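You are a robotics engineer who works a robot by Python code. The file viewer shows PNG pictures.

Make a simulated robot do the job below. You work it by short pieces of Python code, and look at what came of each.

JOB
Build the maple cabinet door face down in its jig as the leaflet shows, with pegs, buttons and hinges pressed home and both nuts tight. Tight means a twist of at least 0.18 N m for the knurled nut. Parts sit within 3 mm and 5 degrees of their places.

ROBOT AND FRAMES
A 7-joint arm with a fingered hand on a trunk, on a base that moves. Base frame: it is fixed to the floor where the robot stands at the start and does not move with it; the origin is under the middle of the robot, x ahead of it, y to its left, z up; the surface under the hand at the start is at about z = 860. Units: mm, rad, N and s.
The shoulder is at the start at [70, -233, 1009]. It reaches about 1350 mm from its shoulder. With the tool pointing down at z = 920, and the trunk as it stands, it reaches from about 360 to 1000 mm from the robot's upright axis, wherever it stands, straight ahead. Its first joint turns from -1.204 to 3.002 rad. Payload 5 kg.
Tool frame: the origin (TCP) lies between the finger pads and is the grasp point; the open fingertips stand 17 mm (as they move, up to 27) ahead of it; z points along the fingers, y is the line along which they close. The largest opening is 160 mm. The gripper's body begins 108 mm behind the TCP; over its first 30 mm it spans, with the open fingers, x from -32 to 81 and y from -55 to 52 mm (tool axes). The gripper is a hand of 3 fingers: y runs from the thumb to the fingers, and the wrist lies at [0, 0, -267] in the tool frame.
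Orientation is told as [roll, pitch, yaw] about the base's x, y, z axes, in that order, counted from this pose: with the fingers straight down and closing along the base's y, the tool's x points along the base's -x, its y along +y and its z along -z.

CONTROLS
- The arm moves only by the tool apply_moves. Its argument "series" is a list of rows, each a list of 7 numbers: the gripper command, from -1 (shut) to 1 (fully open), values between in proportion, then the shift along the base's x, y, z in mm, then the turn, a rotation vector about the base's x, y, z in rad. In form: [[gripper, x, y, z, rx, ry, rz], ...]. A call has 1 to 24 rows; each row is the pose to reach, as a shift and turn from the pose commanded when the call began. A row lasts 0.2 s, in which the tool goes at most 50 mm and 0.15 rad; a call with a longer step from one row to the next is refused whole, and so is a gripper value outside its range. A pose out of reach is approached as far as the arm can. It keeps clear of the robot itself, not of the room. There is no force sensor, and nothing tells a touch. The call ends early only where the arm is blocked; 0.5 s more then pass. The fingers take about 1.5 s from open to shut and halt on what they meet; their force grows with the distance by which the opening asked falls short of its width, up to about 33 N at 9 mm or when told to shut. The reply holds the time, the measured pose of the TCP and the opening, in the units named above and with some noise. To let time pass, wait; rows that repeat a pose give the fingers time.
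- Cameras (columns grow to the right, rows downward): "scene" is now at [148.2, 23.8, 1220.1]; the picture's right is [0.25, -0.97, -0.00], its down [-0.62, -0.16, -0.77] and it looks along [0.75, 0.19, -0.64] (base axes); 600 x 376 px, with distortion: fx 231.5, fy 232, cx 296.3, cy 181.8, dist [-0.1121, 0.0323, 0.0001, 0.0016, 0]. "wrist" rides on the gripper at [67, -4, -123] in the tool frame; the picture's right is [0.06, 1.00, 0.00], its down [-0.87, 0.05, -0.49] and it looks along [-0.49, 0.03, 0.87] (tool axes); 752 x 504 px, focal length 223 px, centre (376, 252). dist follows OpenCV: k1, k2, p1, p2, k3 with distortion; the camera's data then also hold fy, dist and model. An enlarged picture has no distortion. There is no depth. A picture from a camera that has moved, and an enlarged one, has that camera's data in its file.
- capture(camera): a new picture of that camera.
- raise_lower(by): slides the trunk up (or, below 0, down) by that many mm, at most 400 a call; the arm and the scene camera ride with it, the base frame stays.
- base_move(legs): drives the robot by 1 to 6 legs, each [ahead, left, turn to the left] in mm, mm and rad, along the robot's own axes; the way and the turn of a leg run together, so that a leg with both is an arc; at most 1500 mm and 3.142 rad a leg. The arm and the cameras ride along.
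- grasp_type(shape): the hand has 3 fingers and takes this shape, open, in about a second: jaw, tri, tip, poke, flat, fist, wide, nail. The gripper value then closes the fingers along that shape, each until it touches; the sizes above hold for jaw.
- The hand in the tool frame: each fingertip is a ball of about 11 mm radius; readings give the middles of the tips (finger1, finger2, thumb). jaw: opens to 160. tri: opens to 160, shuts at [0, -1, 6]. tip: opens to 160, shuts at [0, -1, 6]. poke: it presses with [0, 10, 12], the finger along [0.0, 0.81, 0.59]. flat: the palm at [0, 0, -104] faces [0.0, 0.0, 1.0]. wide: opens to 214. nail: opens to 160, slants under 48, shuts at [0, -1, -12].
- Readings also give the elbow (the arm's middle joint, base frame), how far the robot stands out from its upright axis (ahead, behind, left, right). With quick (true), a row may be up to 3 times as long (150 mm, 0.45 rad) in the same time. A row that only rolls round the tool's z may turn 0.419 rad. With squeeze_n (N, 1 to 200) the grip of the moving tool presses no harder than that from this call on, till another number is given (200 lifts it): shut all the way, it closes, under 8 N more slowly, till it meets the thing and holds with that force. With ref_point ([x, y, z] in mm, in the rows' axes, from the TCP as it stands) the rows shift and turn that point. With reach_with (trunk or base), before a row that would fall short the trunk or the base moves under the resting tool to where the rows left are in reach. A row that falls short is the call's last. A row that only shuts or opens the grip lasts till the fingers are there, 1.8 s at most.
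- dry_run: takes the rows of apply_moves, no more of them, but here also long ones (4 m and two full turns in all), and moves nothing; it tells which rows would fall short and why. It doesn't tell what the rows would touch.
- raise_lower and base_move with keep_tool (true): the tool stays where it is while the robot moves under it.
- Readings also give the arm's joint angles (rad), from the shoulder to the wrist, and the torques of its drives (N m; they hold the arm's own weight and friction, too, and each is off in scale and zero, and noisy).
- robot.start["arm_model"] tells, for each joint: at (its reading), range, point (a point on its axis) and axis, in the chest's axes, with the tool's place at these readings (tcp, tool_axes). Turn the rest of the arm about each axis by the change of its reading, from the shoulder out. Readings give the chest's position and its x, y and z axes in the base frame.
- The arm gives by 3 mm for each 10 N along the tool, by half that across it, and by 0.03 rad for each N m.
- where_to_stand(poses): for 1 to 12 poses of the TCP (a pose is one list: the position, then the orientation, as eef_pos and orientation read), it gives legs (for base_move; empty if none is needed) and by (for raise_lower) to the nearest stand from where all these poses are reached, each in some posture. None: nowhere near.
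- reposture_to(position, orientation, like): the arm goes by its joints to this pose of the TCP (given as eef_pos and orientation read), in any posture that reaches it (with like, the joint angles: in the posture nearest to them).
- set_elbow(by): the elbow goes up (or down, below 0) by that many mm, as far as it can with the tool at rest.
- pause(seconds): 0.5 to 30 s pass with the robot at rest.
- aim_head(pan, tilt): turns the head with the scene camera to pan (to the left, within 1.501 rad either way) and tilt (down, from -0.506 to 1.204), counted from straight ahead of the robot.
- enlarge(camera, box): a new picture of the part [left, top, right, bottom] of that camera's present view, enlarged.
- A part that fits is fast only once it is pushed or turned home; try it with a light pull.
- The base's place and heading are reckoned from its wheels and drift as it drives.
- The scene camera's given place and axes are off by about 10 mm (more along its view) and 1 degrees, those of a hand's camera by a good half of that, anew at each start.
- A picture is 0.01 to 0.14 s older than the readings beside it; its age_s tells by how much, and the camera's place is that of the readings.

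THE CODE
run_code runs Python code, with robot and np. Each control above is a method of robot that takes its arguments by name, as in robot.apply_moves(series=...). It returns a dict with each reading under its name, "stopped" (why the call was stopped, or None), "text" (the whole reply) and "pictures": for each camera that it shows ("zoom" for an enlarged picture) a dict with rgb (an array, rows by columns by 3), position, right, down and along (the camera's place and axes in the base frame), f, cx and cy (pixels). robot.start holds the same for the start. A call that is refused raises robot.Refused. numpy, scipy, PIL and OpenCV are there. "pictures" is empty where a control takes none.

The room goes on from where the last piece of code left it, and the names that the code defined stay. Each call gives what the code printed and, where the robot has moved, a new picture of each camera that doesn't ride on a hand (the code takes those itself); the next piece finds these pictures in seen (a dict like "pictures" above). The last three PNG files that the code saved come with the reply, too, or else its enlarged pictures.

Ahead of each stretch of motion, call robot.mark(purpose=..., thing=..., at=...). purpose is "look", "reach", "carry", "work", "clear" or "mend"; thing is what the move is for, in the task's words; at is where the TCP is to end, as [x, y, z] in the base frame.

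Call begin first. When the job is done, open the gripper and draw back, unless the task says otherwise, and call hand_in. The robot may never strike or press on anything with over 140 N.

Request:
begin()

```text
The code runs in /workdir/runs/start0.
clock: 0.0
eef_pos: [646.9, 237.6, 1218.5]
orientation: [0.001, 0.002, 0.0]
width: 159.9
shape: jaw
fingertips: [[14.4, 89.9, 7.7], [-15.1, 90.3, 6.9], [0.1, -91.5, 5.2]]
joint angles: [2.695, -0.234, -2.152, 1.159, -1.463, 1.318, 1.098]
joint torques: [42.98, 23.75, 5.33, -16.45, 0.29, -0.14, 0.01]
elbow: [322.5, -72.6, 1486.1]
trunk travel left (down, up): [-399.0, 541.0]
robot x, y, heading: [0.6, 3.3, 0.001]
stands out: [706.0, 280.0, 344.0, 317.0]
chest position: [5.0, -0.9, 1007.4]
chest axes: [[1.0, 0.0, -0.0034], [0.0, 1.0, 0.0003], [0.0034, -0.0003, 1.0]]
head pan, tilt: [0.251, 0.688]
at 0 s; pictures: scene
```

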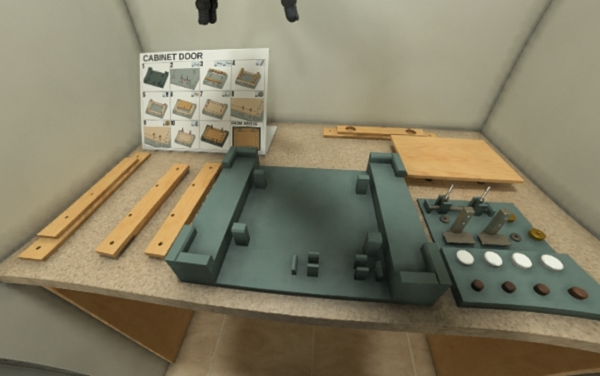

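```python
from PIL import Image
import json
print({k:(v if k!='pictures' else list(v.keys())) for k,v in robot.start.items()})
def save(p,name):
    Image.fromarray(np.asarray(p['rgb']).astype(np.uint8)).save(name)
r=robot.enlarge(camera='scene',box=[130,40,280,160])
z=r['pictures']['zoom']; print({k:v for k,v in z.items() if k!='rgb'}, z['rgb'].shape)
save(z,'leaf.png')
```

```text
{'stopped': None, 'text': 'clock: 0.0\neef_pos: [646.9, 237.6, 1218.5]\norientation: [0.001, 0.002, 0.0]\nwidth: 159.9\nshape: jaw\nfingertips: [[14.4, 89.9, 7.7], [-15.1, 90.3, 6.9], [0.1, -91.5, 5.2]]\njoint angles: [2.695, -0.234, -2.152, 1.159, -1.463, 1.318, 1.098]\njoint torques: [42.98, 23.75, 5.33, -16.45, 0.29, -0.14, 0.01]\nelbow: [322.5, -72.6, 1486.1]\ntrunk travel left (down, up): [-399.0, 541.0]\nrobot x, y, heading: [0.6, 3.3, 0.001]\nstands out: [706.0, 280.0, 344.0, 317.0]\nchest position: [5.0, -0.9, 1007.4]\nchest axes: [[1.0, 0.0, -0.0034], [0.0, 1.0, 0.0003], [0.0034, -0.0003, 1.0]]\nhead pan, tilt: [0.251, 0.688]', 'clock': 0.0, 'eef_pos': [646.9, 237.6, 1218.5], 'orientation': [0.001, 0.002, 0.0], 'width': 159.9, 'shape': 'jaw', 'fingertips': [[14.4, 89.9, 7.7], [-15.1, 90.3, 6.9], [0.1, -91.5, 5.2]], 'joint angles': [2.695, -0.234, -2.152, 1.159, -1.463, 1.318, 1.098], 'joint torques': [42.98, 23.75, 5.33, -16.45, 0.29, -0.14, 0.01], 'elbow': [322.5, -72.6, 1486.1], 'trunk travel left (down, up)': [-399.0, 541.0], 'robot x, y, heading': [0.6, 3.3, 0.001], 'stands out': [706.0, 280.0, 344.0, 317.0], 'chest position': [5.0, -0.9, 1007.4], 'chest axes': [[1.0, 0.0, -0.0034], [0.0, 1.0, 0.0003], [0.0034, -0.0003, 1.0]], 'head pan, tilt': [0.251, 0.688], 'pictures': ['scene', 'wrist'], 'arm_model': {'at': [2.69496, -0.233, -2.15269, 1.1596, -1.46206, 1.3179, 1.09834], 'range':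 [[-1.15192, 2.96706], [-0.40143, 2.56563], [-2.56563, 2.56563], [0.03491, 2.51327], [-1.46608, 1.46608], [-2.00713, 2.00713], [-3.00197, 3.00197]], 'point': [[66.5, -145.0, 0.8], [66.5, -232.9, 0.8], [136.8, -194.0, 148.9], [316.5, -72.5, 478.9], [556.3, 278.5, 505.0], [637.6, 237.0, 481.9], [638.0, 236.9, 426.9]], 'axis': [[0.0, -1.0, 0.0003], [0.9034, -0.0001, -0.4289], [0.4173, 0.2312, 0.8789], [-0.8091, 0.5348, 0.2435], [0.2172, -0.1129, 0.9696], [0.455, 0.8905, 0.0018], [0.0058, -0.001, -1.0]], 'slides': [False, False, False, False, False, False, False], 'tcp': [639.2, 236.7, 215.2], 'tool_axes': [[-1.0, -0.0001, -0.0058], [-0.0001, 1.0, -0.001], [0.0058, -0.001, -1.0]]}}
{'position': array([ 148.2,   23.8, 1220.1]), 'right': array([ 0.2487, -0.9686, -0.0011]), 'down': array([-0.6176, -0.1577, -0.7705]), 'along': array([ 0.7461,  0.1923, -0.6374]), 'f': 655.5, 'cx': 581.1, 'cy': 438.2, 'age_s': 0.047} (377, 600, 3)
at 0 s; pictures: leaf.png
```

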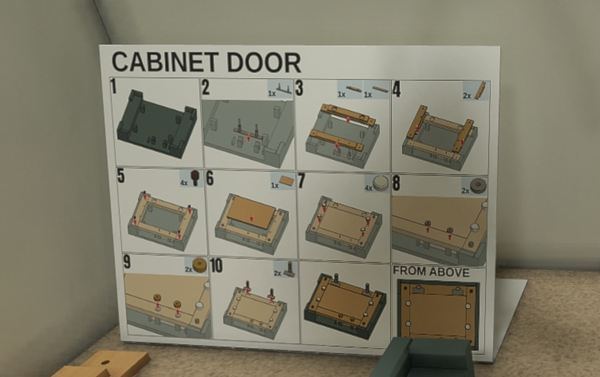

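```python
def zoom(box,name=None,cam='scene',scale=1):
    z=robot.enlarge(camera=cam,box=box)['pictures']['zoom']
    if name:
        im=Image.fromarray(np.asarray(z['rgb']).astype(np.uint8))
        if scale!=1: im=im.resize((int(im.width*scale),int(im.height*scale)),Image.LANCZOS)
        im.save(name)
    return z
z=zoom([138,58,208,98],'a.png',scale=2)
z=zoom([198,55,268,98],'b.png',scale=2)
z=zoom([140,88,210,128],'c.png',scale=2)
```

```text
at 0 s; pictures: a.png, b.png, c.png
```

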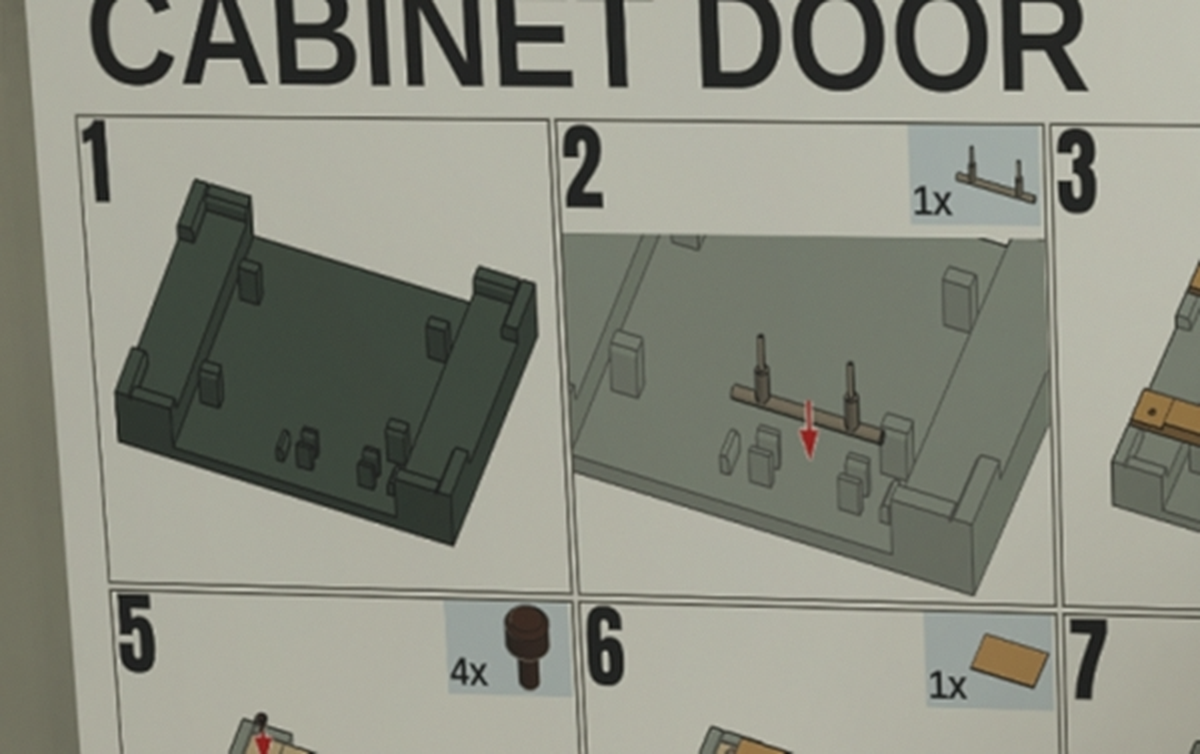

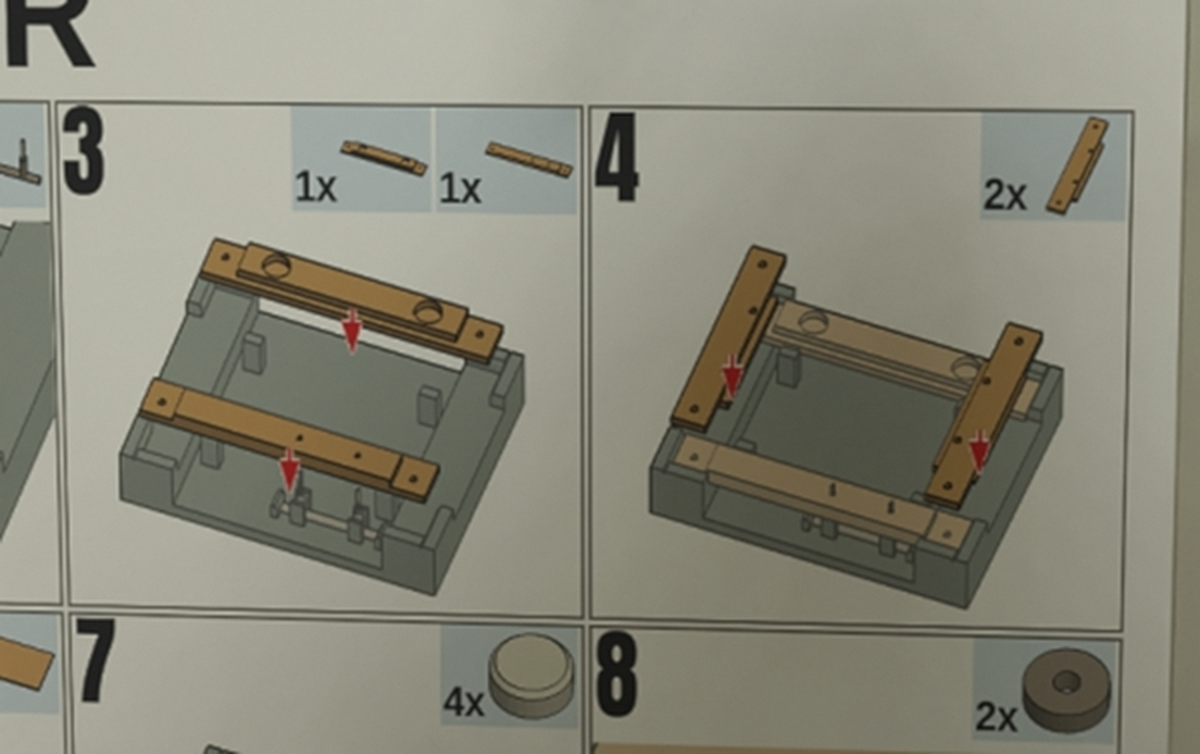

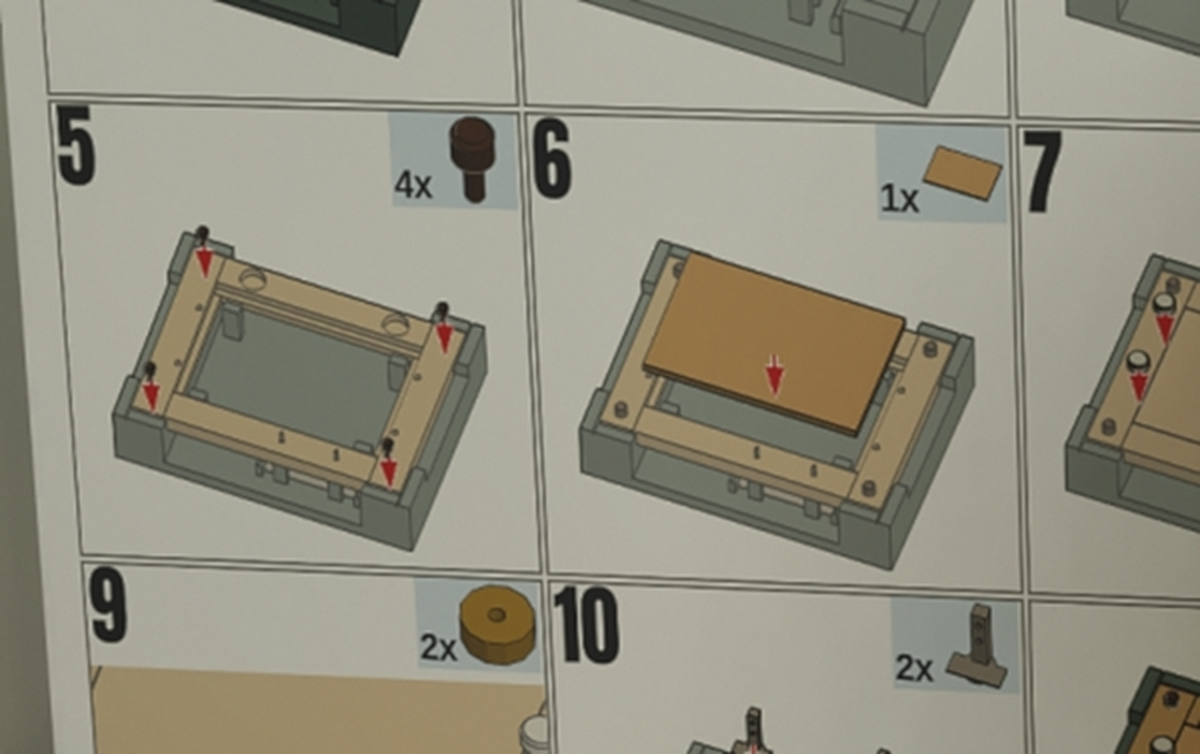

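```python
z=zoom([198,86,268,128],'a.png',scale=2)
z=zoom([140,115,210,155],'b.png',scale=2)
z=zoom([198,115,268,157],'c.png',scale=2)
```

```text
at 0 s; pictures: a.png, b.png, c.png
```

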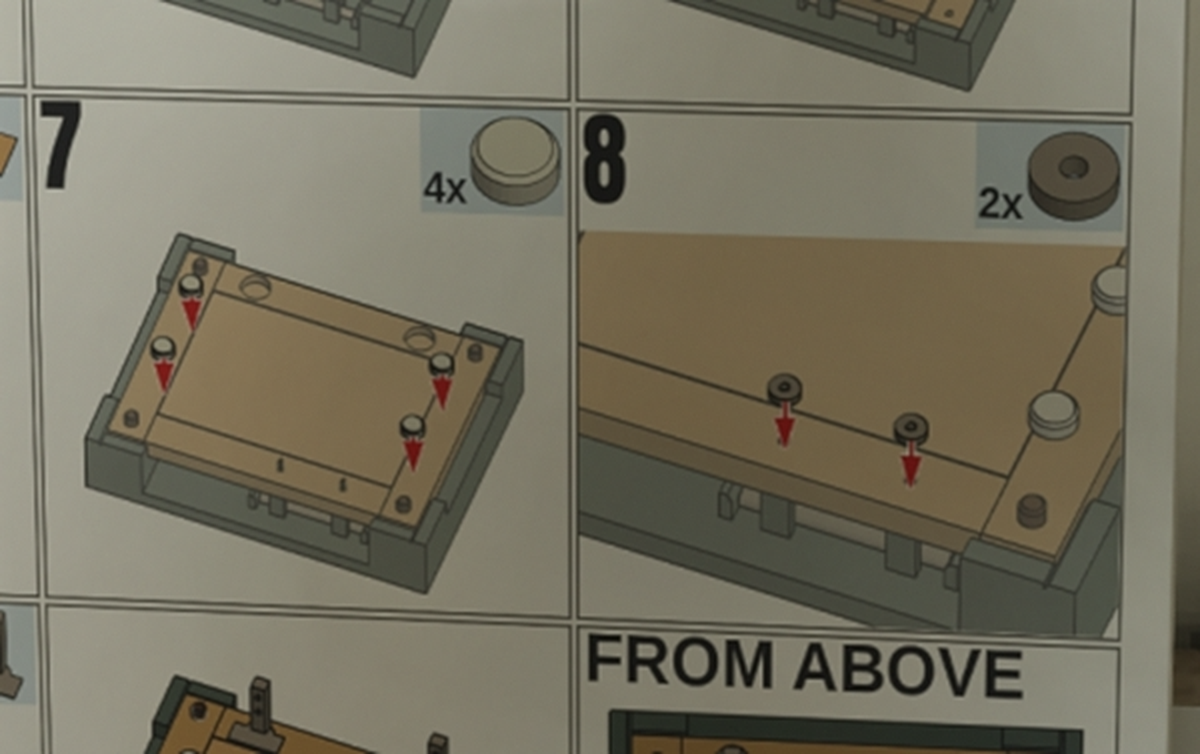

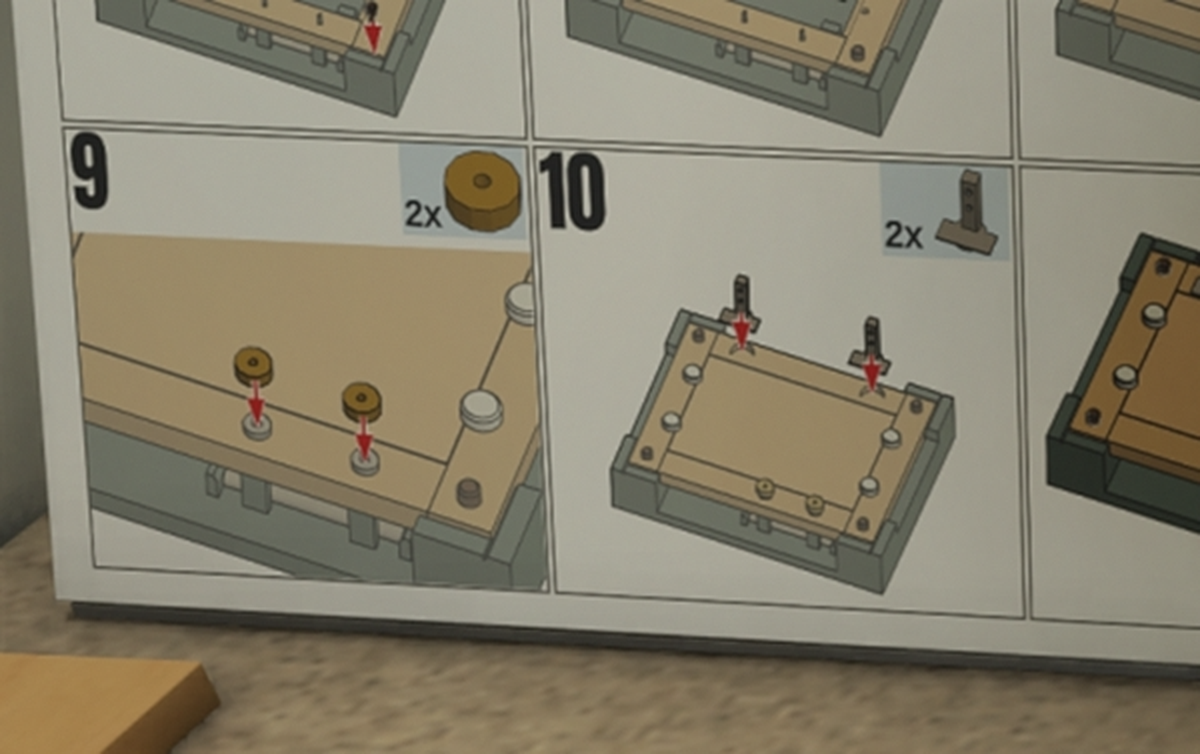

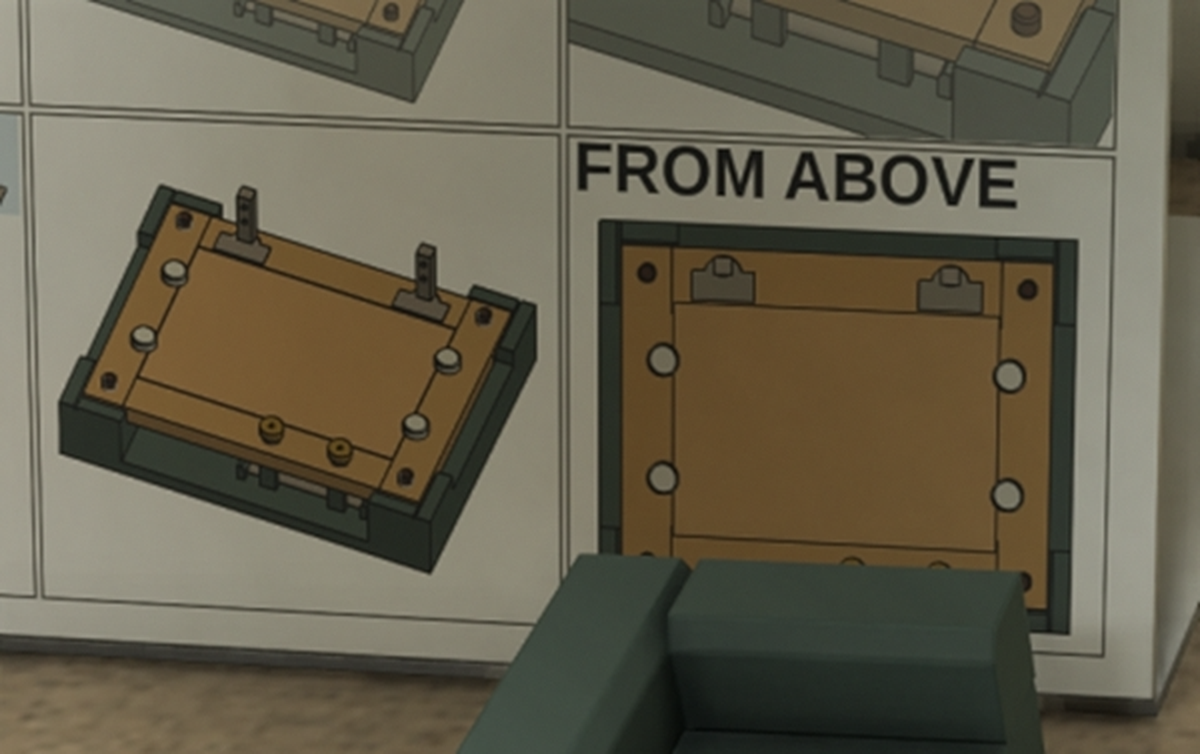

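```python
z=zoom([410,170,600,320],'a.png',scale=2)
z=zoom([0,140,230,270],'b.png',scale=2)
z=zoom([310,110,540,200],'c.png',scale=2)
```

```text
at 0 s; pictures: a.png, b.png, c.png
```

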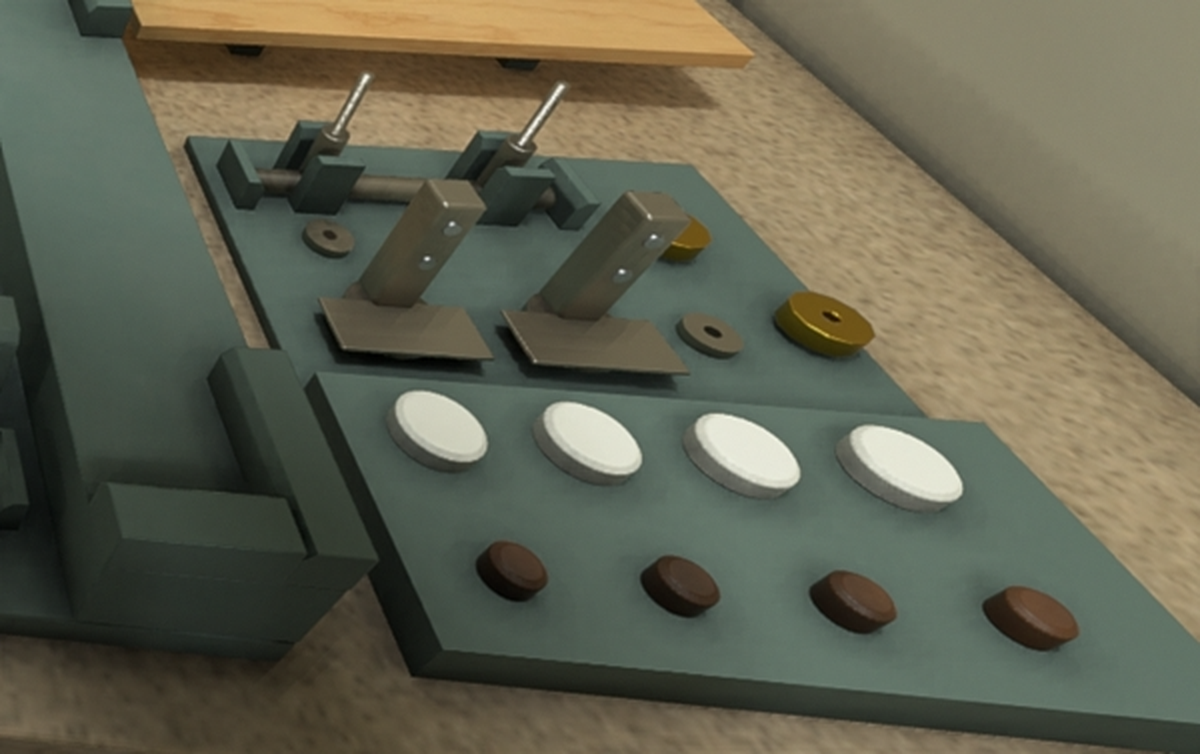

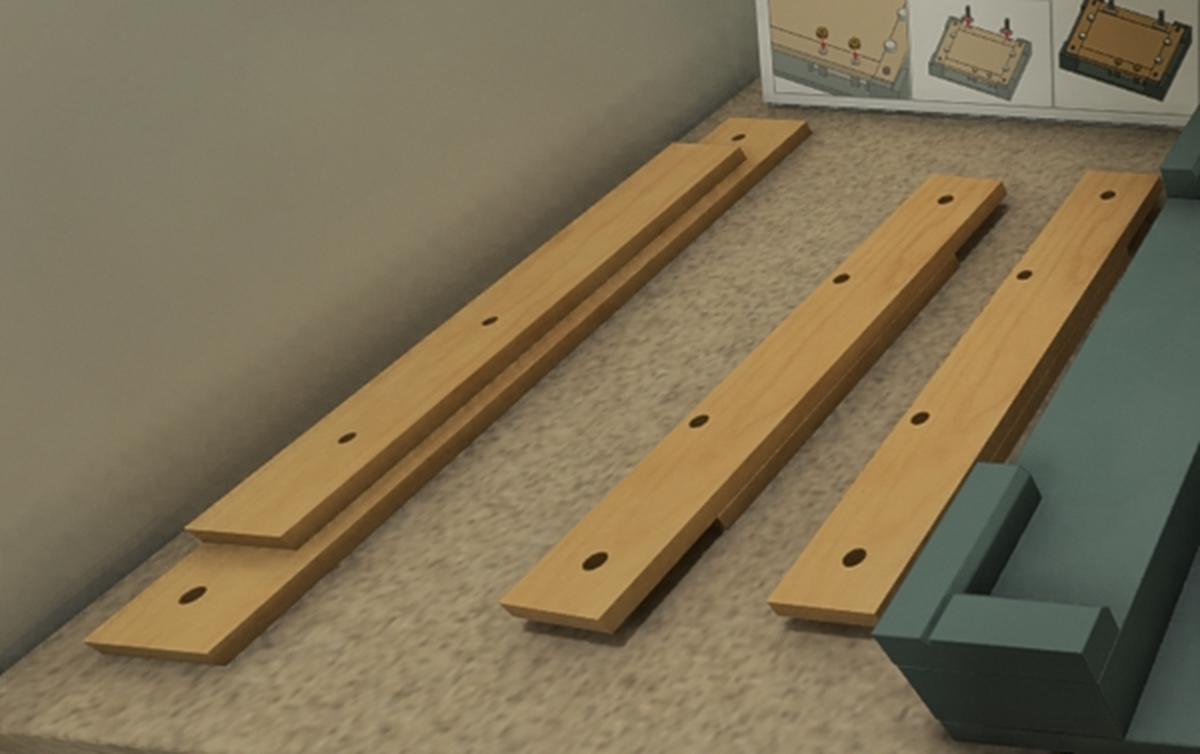

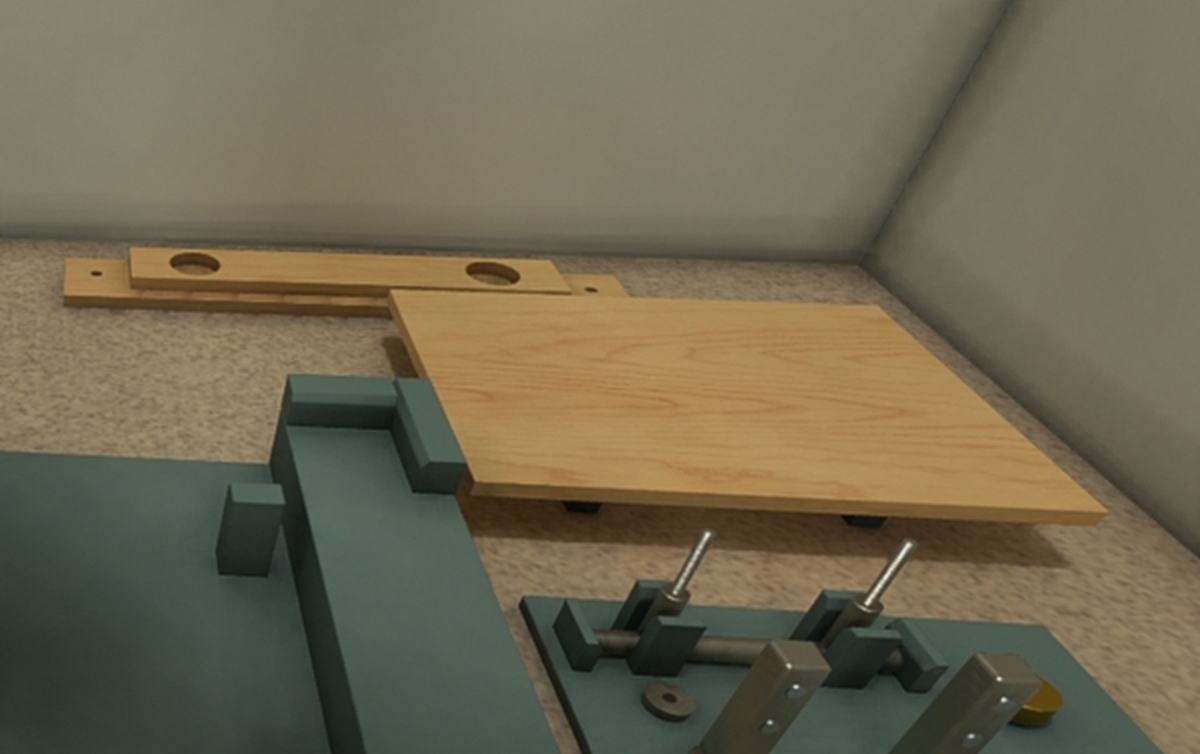

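```python
z=zoom([150,135,460,320],'a.png',scale=2)
z=zoom([275,225,405,305],'b.png',scale=2)
w=robot.capture(camera='wrist')['pictures']['wrist']
print({k:v for k,v in w.items() if k!='rgb'})
Image.fromarray(w['rgb']).resize((1504,1008),Image.LANCZOS).save('c.png')
```

```text
{'position': array([ 581.7,  231. , 1341.3]), 'right': array([-6.290e-02,  9.981e-01, -6.000e-04]), 'down': array([0.87  , 0.0551, 0.4898]), 'along': array([ 0.4888,  0.0303, -0.8718]), 'f': 223.1, 'cx': 376.0, 'cy': 252.0, 'age_s': 0.034}
at 0 s; pictures: a.png, b.png, c.png
```

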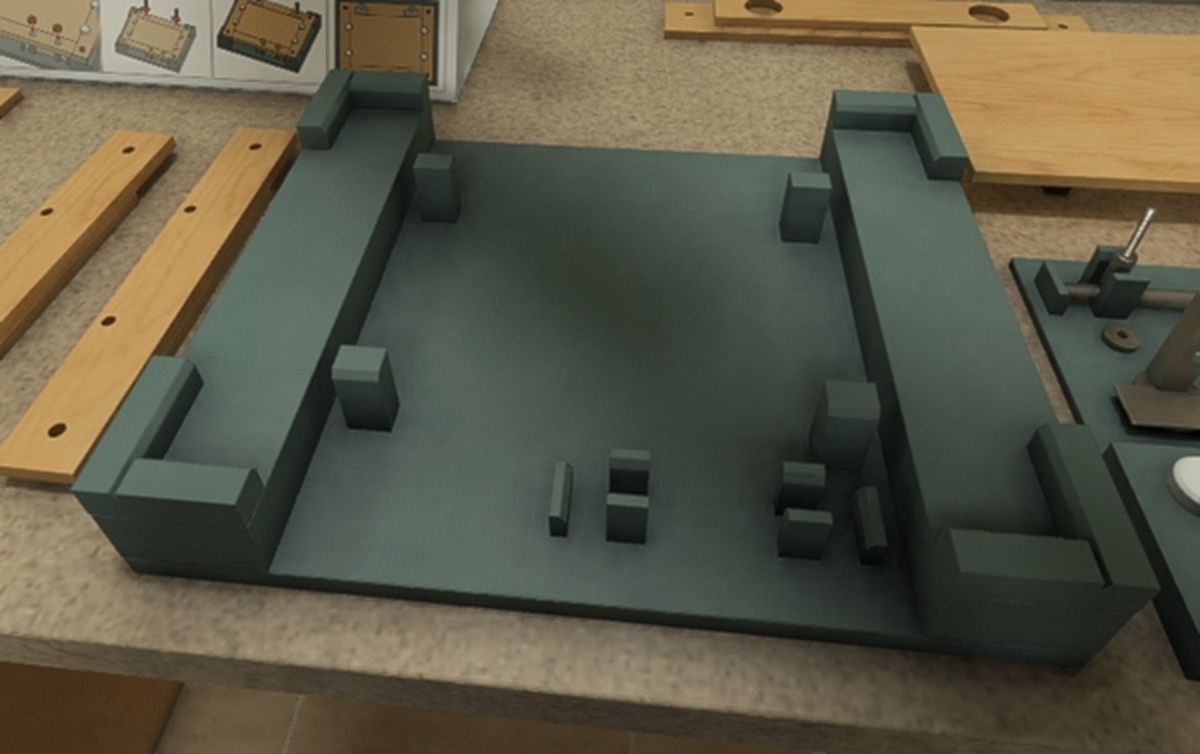

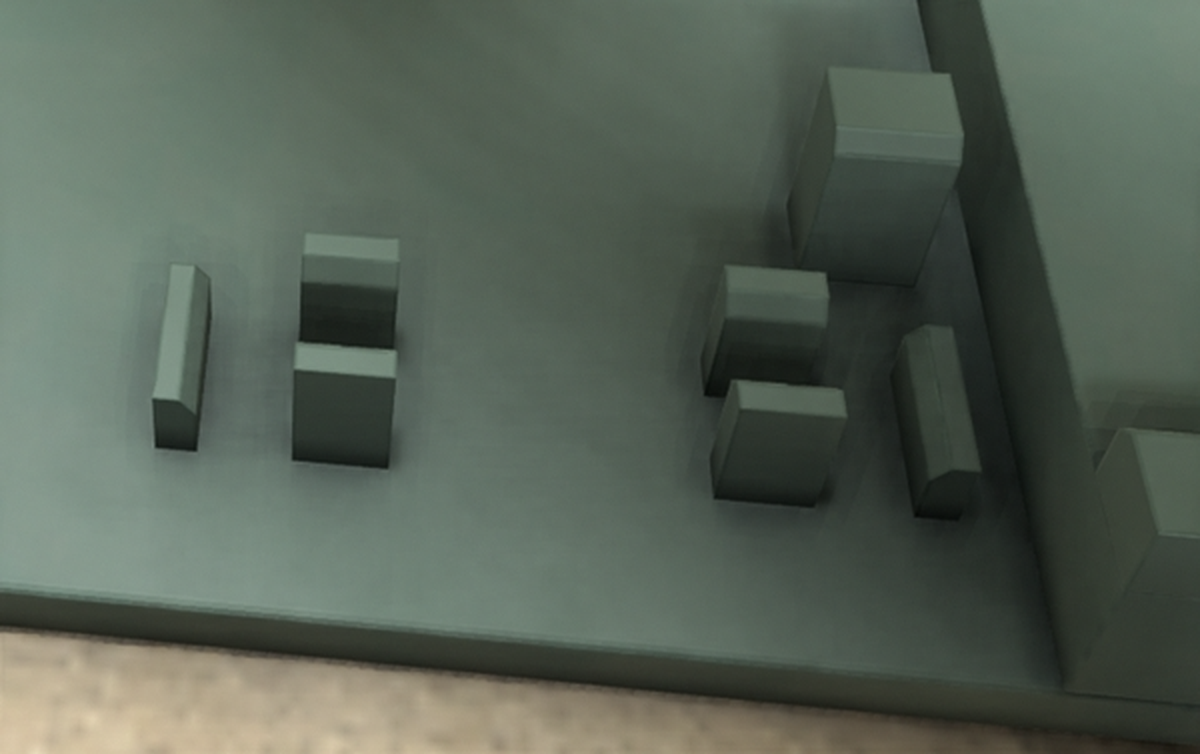

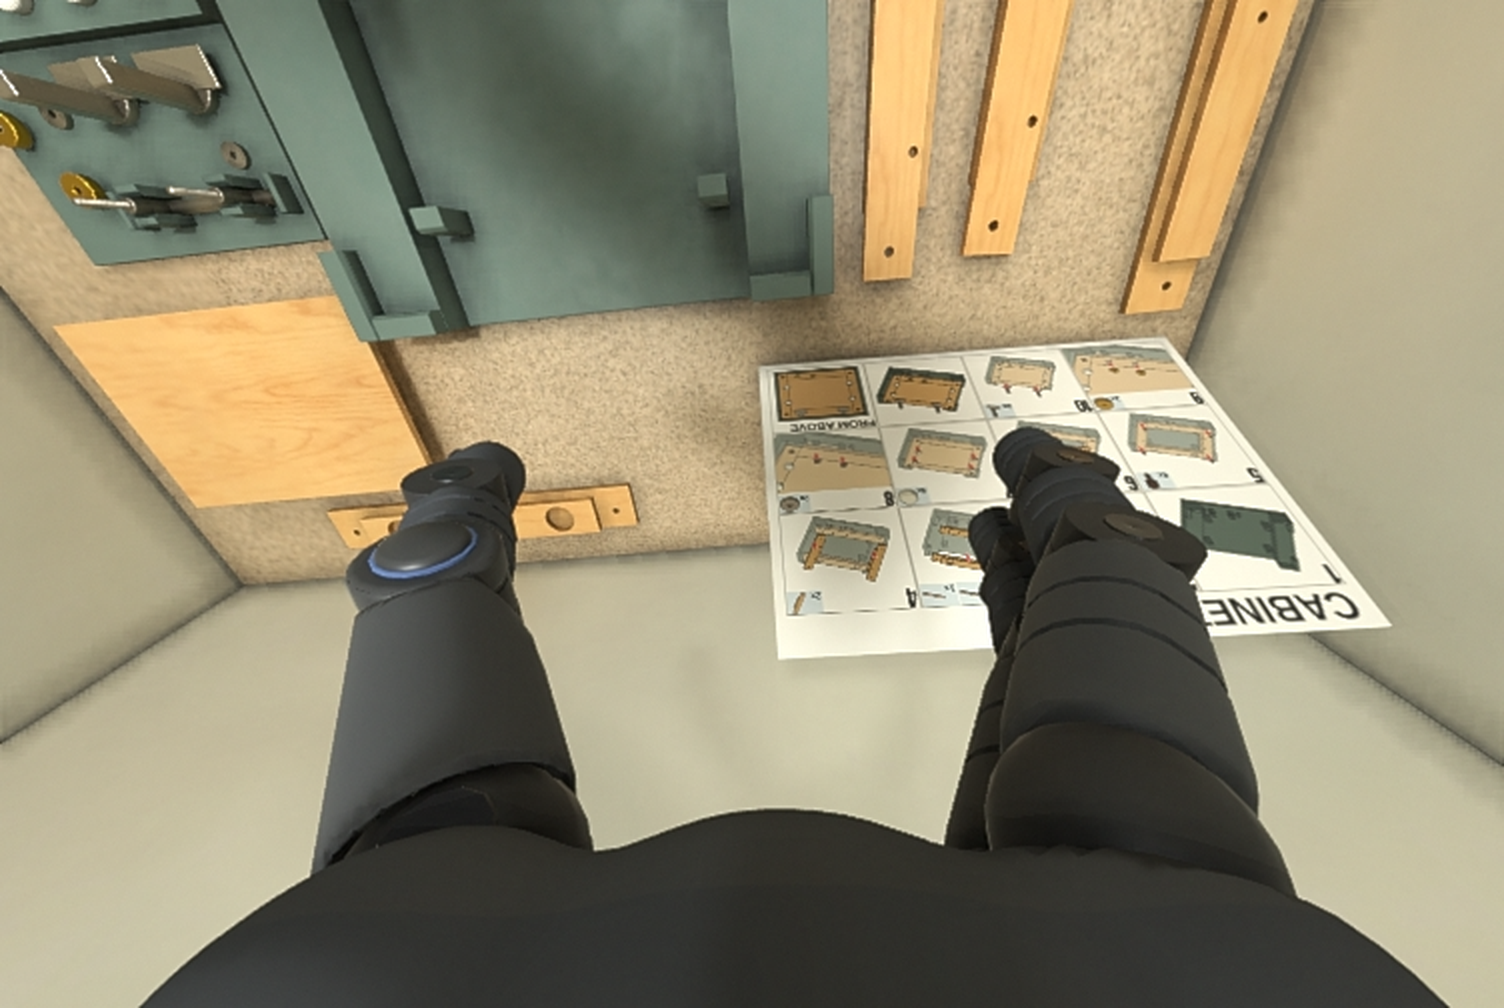

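```python
import time, cv2, pickle
from scipy.spatial.transform import Rotation as Rot
from PIL import ImageDraw
t0=time.time()
z=robot.enlarge(camera='wrist',box=[0,0,188,126])
print(time.time()-t0, z.keys())
zz=z['pictures']['zoom']; print({k:v for k,v in zz.items() if k!='rgb'}, zz['rgb'].shape)
z=robot.enlarge(camera='wrist',box=[188,0,376,126]);zz=z['pictures']['zoom']; print({k:v for k,v in zz.items() if k!='rgb'}, zz['rgb'].shape)
z=robot.enlarge(camera='wrist',box=[188,0,288,126]);zz=z['pictures']['zoom']; print({k:v for k,v in zz.items() if k!='rgb'}, zz['rgb'].shape)
print(z['text'])
s=robot.capture(camera='scene'); print(s['text']); print({k:v for k,v in s['pictures']['scene'].items() if k!='rgb'})
import os; print(os.cpu_count(), os.getcwd())
```

```text
0.9201247692108154 dict_keys(['stopped', 'text', '4.00 times; it has an f, cx and cy of its own', 'pictures'])
{'position': array([ 581.7,  231. , 1341.3]), 'right': array([-6.290e-02,  9.981e-01, -6.000e-04]), 'down': array([0.87  , 0.0551, 0.4898]), 'along': array([ 0.4888,  0.0303, -0.8718]), 'f': 892.6, 'cx': 1504.0, 'cy': 1008.0, 'age_s': 0.034} (504, 752, 3)
{'position': array([ 581.7,  231. , 1341.3]), 'right': array([-6.290e-02,  9.981e-01, -6.000e-04]), 'down': array([0.87  , 0.0551, 0.4898]), 'along': array([ 0.4888,  0.0303, -0.8718]), 'f': 892.6, 'cx': 752.0, 'cy': 1008.0, 'age_s': 0.034} (504, 752, 3)
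{'position': array([ 581.7,  231. , 1341.3]), 'right': array([-6.290e-02,  9.981e-01, -6.000e-04]), 'down': array([0.87  , 0.0551, 0.4898]), 'along': array([ 0.4888,  0.0303, -0.8718]), 'f': 892.6, 'cx': 928.0, 'cy': 1008.0, 'age_s': 0.034} (504, 752, 3)
4.00 times; it has an f, cx and cy of its own
taken
{'position': array([ 148.2,   23.8, 1220.1]), 'right': array([ 0.2487, -0.9686, -0.0011]), 'down': array([-0.6176, -0.1577, -0.7705]), 'along': array([ 0.7461,  0.1923, -0.6374]), 'f': 231.5, 'cx': 296.3, 'cy': 181.8, 'fy': 232.0, 'dist': array([-1.121e-01,  3.230e-02,  1.000e-04,  1.600e-03,  0.000e+00]), 'model': 'radial', 'age_s': 0.047}
2 /workdir/runs/start0
at 0 s; pictures: 015_zoom.png, 016_zoom.png, 017_zoom.png
```

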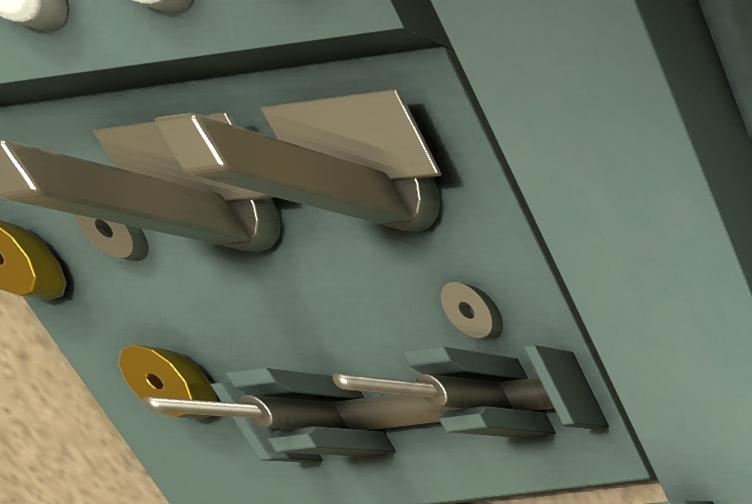

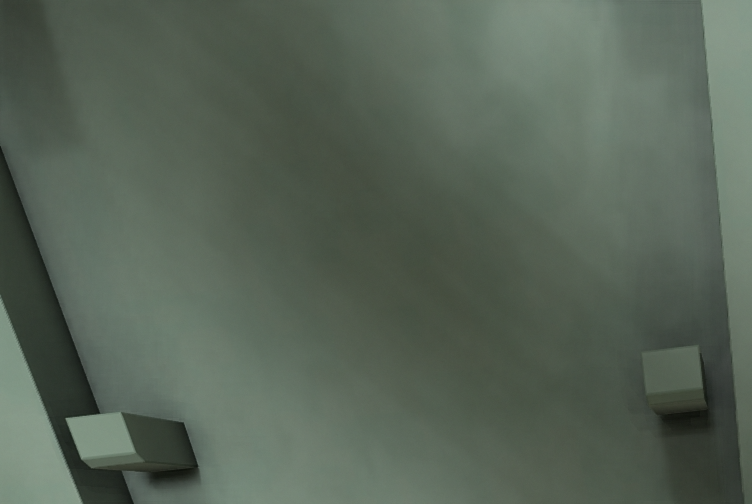

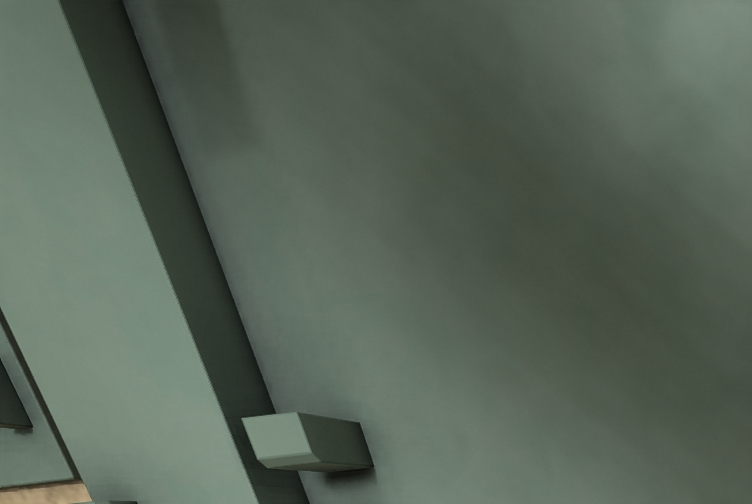

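```python
lib = r'''
import numpy as np, cv2, time, pickle
from PIL import Image, ImageDraw
from scipy.spatial.transform import Rotation as Rot
from scipy.optimize import least_squares
np.set_printoptions(precision=2,suppress=True,linewidth=160)
def orth(R):
    u,s,vt=np.linalg.svd(R); return u@vt
class View:
    def __init__(s,p,cam=None):
        s.pos0=np.array(p['position'],float); s.R0=orth(np.array([p['right'],p['down'],p['along']],float))
        s.pos=s.pos0.copy(); s.R=s.R0.copy()
        s.f=float(p['f']); s.cx=float(p['cx']); s.cy=float(p['cy']); s.img=np.asarray(p['rgb']).astype(np.uint8) if 'rgb' in p else None
        s.cam=cam
    def ray(s,u,v):
        d=s.R.T@np.array([(u-s.cx)/s.f,(v-s.cy)/s.f,1.0]); return d/np.linalg.norm(d)
    def hit(s,u,v,z):
        d=s.ray(u,v); return s.pos+d*(z-s.pos[2])/d[2]
    def proj(s,P):
        P=np.asarray(P,float); c=(P-s.pos)@s.R.T
        return np.stack([s.cx+s.f*c[...,0]/c[...,2], s.cy+s.f*c[...,1]/c[...,2]],-1)
def tri(obs):
    A=np.zeros((3,3));b=np.zeros(3)
    for v,(x,y) in obs:
        d=v.ray(x,y); M=np.eye(3)-np.outer(d,d); A+=M; b+=M@v.pos
    P=np.linalg.solve(A,b)
    res=[np.linalg.norm(np.cross(P-v.pos,v.ray(x,y))) for v,(x,y) in obs]
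    return P,np.array(res)
def stitch(tiles,cam,F=None):
    F=F or max(t.f for t in tiles)
    xs=[];ys=[]
    for t in tiles:
        h,w=t.img.shape[:2]
        xs+=[(0-t.cx)/t.f*F,(w-t.cx)/t.f*F]; ys+=[(0-t.cy)/t.f*F,(h-t.cy)/t.f*F]
    cx=-np.floor(min(xs)); cy=-np.floor(min(ys)); W=int(max(xs)+cx)+1; H=int(max(ys)+cy)+1
    img=np.zeros((H,W,3),np.uint8)
    for t in sorted(tiles,key=lambda t:t.f):
        k=F/t.f
        M=np.array([[k,0,cx-k*t.cx],[0,k,cy-k*t.cy]])
        a=cv2.warpAffine(t.img,M,(W,H),flags=cv2.INTER_CUBIC,borderMode=cv2.BORDER_REPLICATE)
        m=cv2.warpAffine(np.ones(t.img.shape[:2],np.uint8),M,(W,H),flags=cv2.INTER_NEAREST)
        img[m>0]=a[m>0]
    t=tiles[0]
    return View(dict(position=t.pos0,right=t.R0[0],down=t.R0[1],along=t.R0[2],f=F,cx=cx,cy=cy,rgb=img),cam)
def grid_draw(im,x0,y0,k,step):
    d=ImageDraw.Draw(im)
    W,H=im.size
    x=int(np.ceil(x0/step)*step)
    while (x-x0)*k<W:
        X=(x-x0+0.5)*k; d.line([X,0,X,8],fill=(255,255,0)); d.text((X+2,8),str(x),fill=(255,255,0)); x+=step
    y=int(np.ceil(y0/step)*step)
    while (y-y0)*k<H:
        Y=(y-y0+0.5)*k; d.line([0,Y,8,Y],fill=(255,255,0)); d.text((10,Y-5),str(y),fill=(255,255,0)); y+=step
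def crop(v,box,name,k=1,gain=1.0,pts=None,lines=None):
    x0,y0,x1,y1=[int(a) for a in box]
    im=Image.fromarray(np.clip(v.img.astype(float)*gain,0,255).astype(np.uint8)).crop((x0,y0,x1,y1))
    im=im.resize((int(im.width*k),int(im.height*k)),Image.LANCZOS)
    d=ImageDraw.Draw(im)
    T=lambda p:((p[0]-x0+0.5)*k,(p[1]-y0+0.5)*k)
    for P in (pts if pts is not None else []):
        X,Y=T(v.proj(P)); d.line([X-5,Y,X+5,Y],fill=(255,0,0)); d.line([X,Y-5,X,Y+5],fill=(255,0,0))
    for L in (lines or []):
        d.line([T(p) for p in v.proj(np.array(L))],fill=(255,0,255))
    im.save(name); return im
'''
open('lib.py','w').write(lib); exec(lib)
def mosaic(cam,box,mag=4,F=None):
    W,H=(600,376) if cam=='scene' else (752,504)
    w,h=W/mag,H/mag
    x0,y0,x1,y1=box
    nx=max(1,int(np.ceil((x1-x0-w)/(w*0.92)))+1); ny=max(1,int(np.ceil((y1-y0-h)/(h*0.92)))+1)
    X=np.linspace(x0,x1-w,nx) if nx>1 else [min(max(0,(x0+x1-w)/2),W-w)]
    Y=np.linspace(y0,y1-h,ny) if ny>1 else [min(max(0,(y0+y1-h)/2),H-h)]
    tiles=[]
    for y in Y:
        for x in X:
            p=robot.enlarge(camera=cam,box=[int(round(x)),int(round(y)),int(round(x+w)),int(round(y+h))])['pictures']['zoom']
            tiles.append(View(p,cam))
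    return stitch(tiles,cam,F or (231.5 if cam=='scene' else 223.15)*mag)
t0=time.time()
S0=mosaic('scene',[0,100,600,330],4)
W0=mosaic('wrist',[0,0,680,300],4)
print(time.time()-t0,S0.img.shape,W0.img.shape,S0.cx,S0.cy,W0.cx,W0.cy)
Image.fromarray(S0.img).resize((S0.img.shape[1]//2,S0.img.shape[0]//2),Image.LANCZOS).save('a.png')
Image.fromarray(W0.img).resize((W0.img.shape[1]//2,W0.img.shape[0]//2),Image.LANCZOS).save('b.png')
```

```text
21.660020351409912 (1038, 2650, 3) (1201, 2721, 3) 1319.0 375.0 1504.0 1008.0
at 0 s; pictures: a.png, b.png
```

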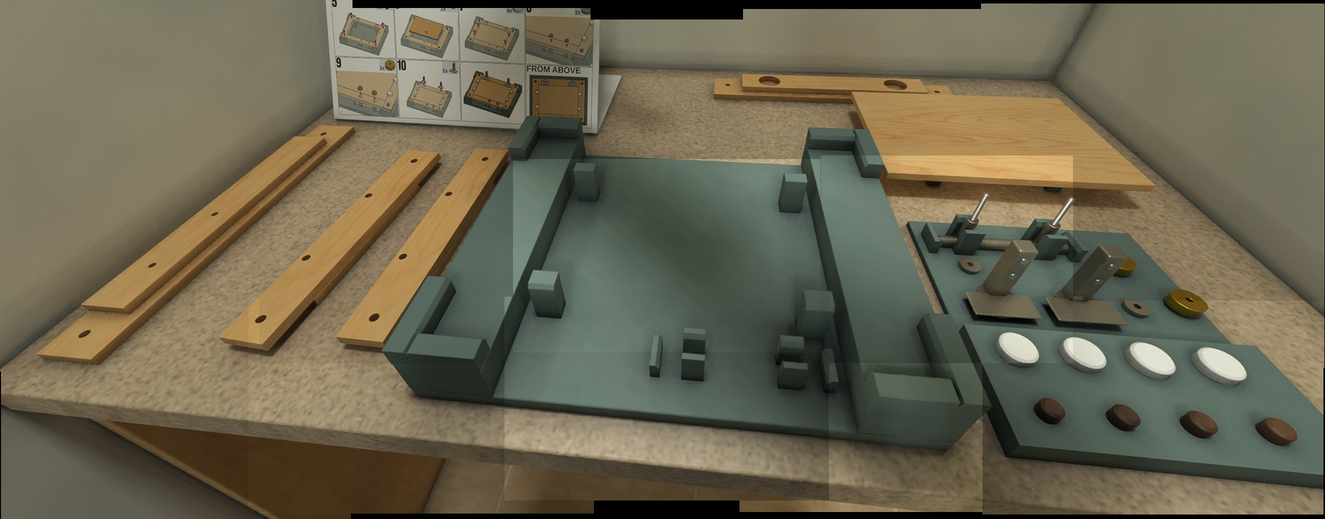

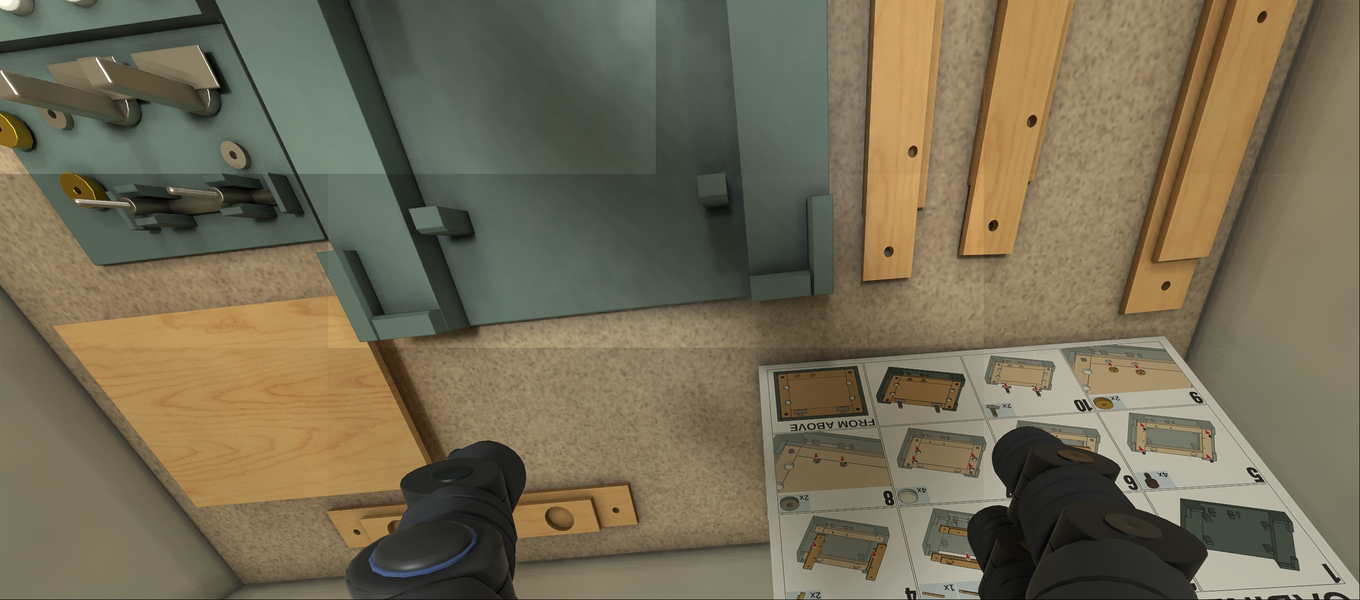

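```python
lib2=r'''
def ortho(v,z,c,half,name=None,s=1.0,yaw=0.0,gain=1.0,step=50,pts=None,lines=None):
    # top view: up = +x' , left = +y' (axes turned by yaw about c); labels are offsets in turned axes if yaw else absolute
    hx,hy=half
    W=int(2*hy*s);H=int(2*hx*s)
    jj,ii=np.meshgrid(np.arange(W),np.arange(H))
    a=hx-(ii+0.5)/s; b=hy-(jj+0.5)/s
    cs,sn=np.cos(yaw),np.sin(yaw)
    P=np.stack([c[0]+a*cs-b*sn,c[1]+a*sn+b*cs,np.full(a.shape,float(z))],-1)
    uv=v.proj(P).astype(np.float32)
    img=cv2.remap(v.img,uv[...,0],uv[...,1],cv2.INTER_CUBIC)
    raw=img
    img=np.clip(img.astype(float)*gain,0,255).astype(np.uint8)
    if name:
        im=Image.fromarray(img); d=ImageDraw.Draw(im)
        ox,oy=(c[0],c[1]) if yaw==0 else (0,0)
        for x in np.arange(np.ceil((ox-hx)/step)*step,ox+hx,step):
            Y=(hx-(x-ox))*s; d.line([0,Y,10,Y],fill=(255,255,0)); d.text((12,Y-5),'%g'%x,fill=(255,255,0))
        for y in np.arange(np.ceil((oy-hy)/step)*step,oy+hy,step):
            X=(hy-(y-oy))*s; d.line([X,0,X,10],fill=(255,255,0)); d.text((X-8,12),'%g'%y,fill=(255,255,0))
        def T(p):
            dx,dy=p[0]-c[0],p[1]-c[1]
            return ((hy-(-dx*sn+dy*cs))*s,(hx-(dx*cs+dy*sn))*s)
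        for p in (pts if pts is not None else []):
            X,Y=T(p); d.line([X-6,Y,X+6,Y],fill=(255,0,0)); d.line([X,Y-6,X,Y+6],fill=(255,0,0))
        for L in (lines or []): d.line([T(p) for p in L],fill=(255,0,255))
        im.save(name)
    return raw
'''
open('lib.py','a').write(lib2); exec(lib2)
ortho(S0,870,(650,130),(480,700),'a.png',1.0)
ortho(W0,870,(650,130),(480,700),'b.png',1.0)
pairs={'rA_far':((487,158),(888.5,251.5)),'rA_mid':((448,193.5),(912.5,151.5)),'rB_far':((418,159.5),(993,226)),'rB_mid':((370.5,195),(1032,121)),
'rH_far':((334,132),(1165.5,286)),'rH_h':((214,214),(1261,17)),'hinge_l':((727,85),(616,510)),'washer':((969.5,265),(233,154)),'stud1':((986,194),(170,191)),'stud2':((1070,200),(76,202)),
'panel_nr':((1154,185),(54,326)),'panel_fr':((1059,98),(196,506)),'corner':((1055,80),(243,584))}
for k,(a,b) in pairs.items():
    P,res=tri([(S0,np.array(a)*2+.5),(W0,np.array(b)*2+.5)]); print(k,P,res)
```

```text
rA_far [570.47 361.83 862.13] [4.03 4.03]
rA_mid [494.76 367.67 861.88] [5.33 5.33]
rB_far [545.5  451.06 861.12] [1.67 1.67]
rB_mid [469.85 460.12 860.48] [2.36 2.36]
rH_far [586.47 635.53 850.85] [4.58 4.58]
rH_h [398.29 612.9  858.84] [1.4 1.4]
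hinge_l [868.9   85.04 857.5 ] [6.61 6.61]
washer [ 534.77 -211.07  858.89] [6.55 6.55]
stud1 [ 567.64 -206.75  926.83] [6.27 6.27]
stud2 [ 579.64 -284.41  925.57] [5.99 5.99]
panel_nr [ 683.04 -421.74  888.61] [3.58 3.58]
panel_fr [ 875.47 -390.82  892.46] [2.65 2.65]
corner [1030.19 -455.61  851.72] [0.28 0.28]
at 0 s; pictures: a.png, b.png
```

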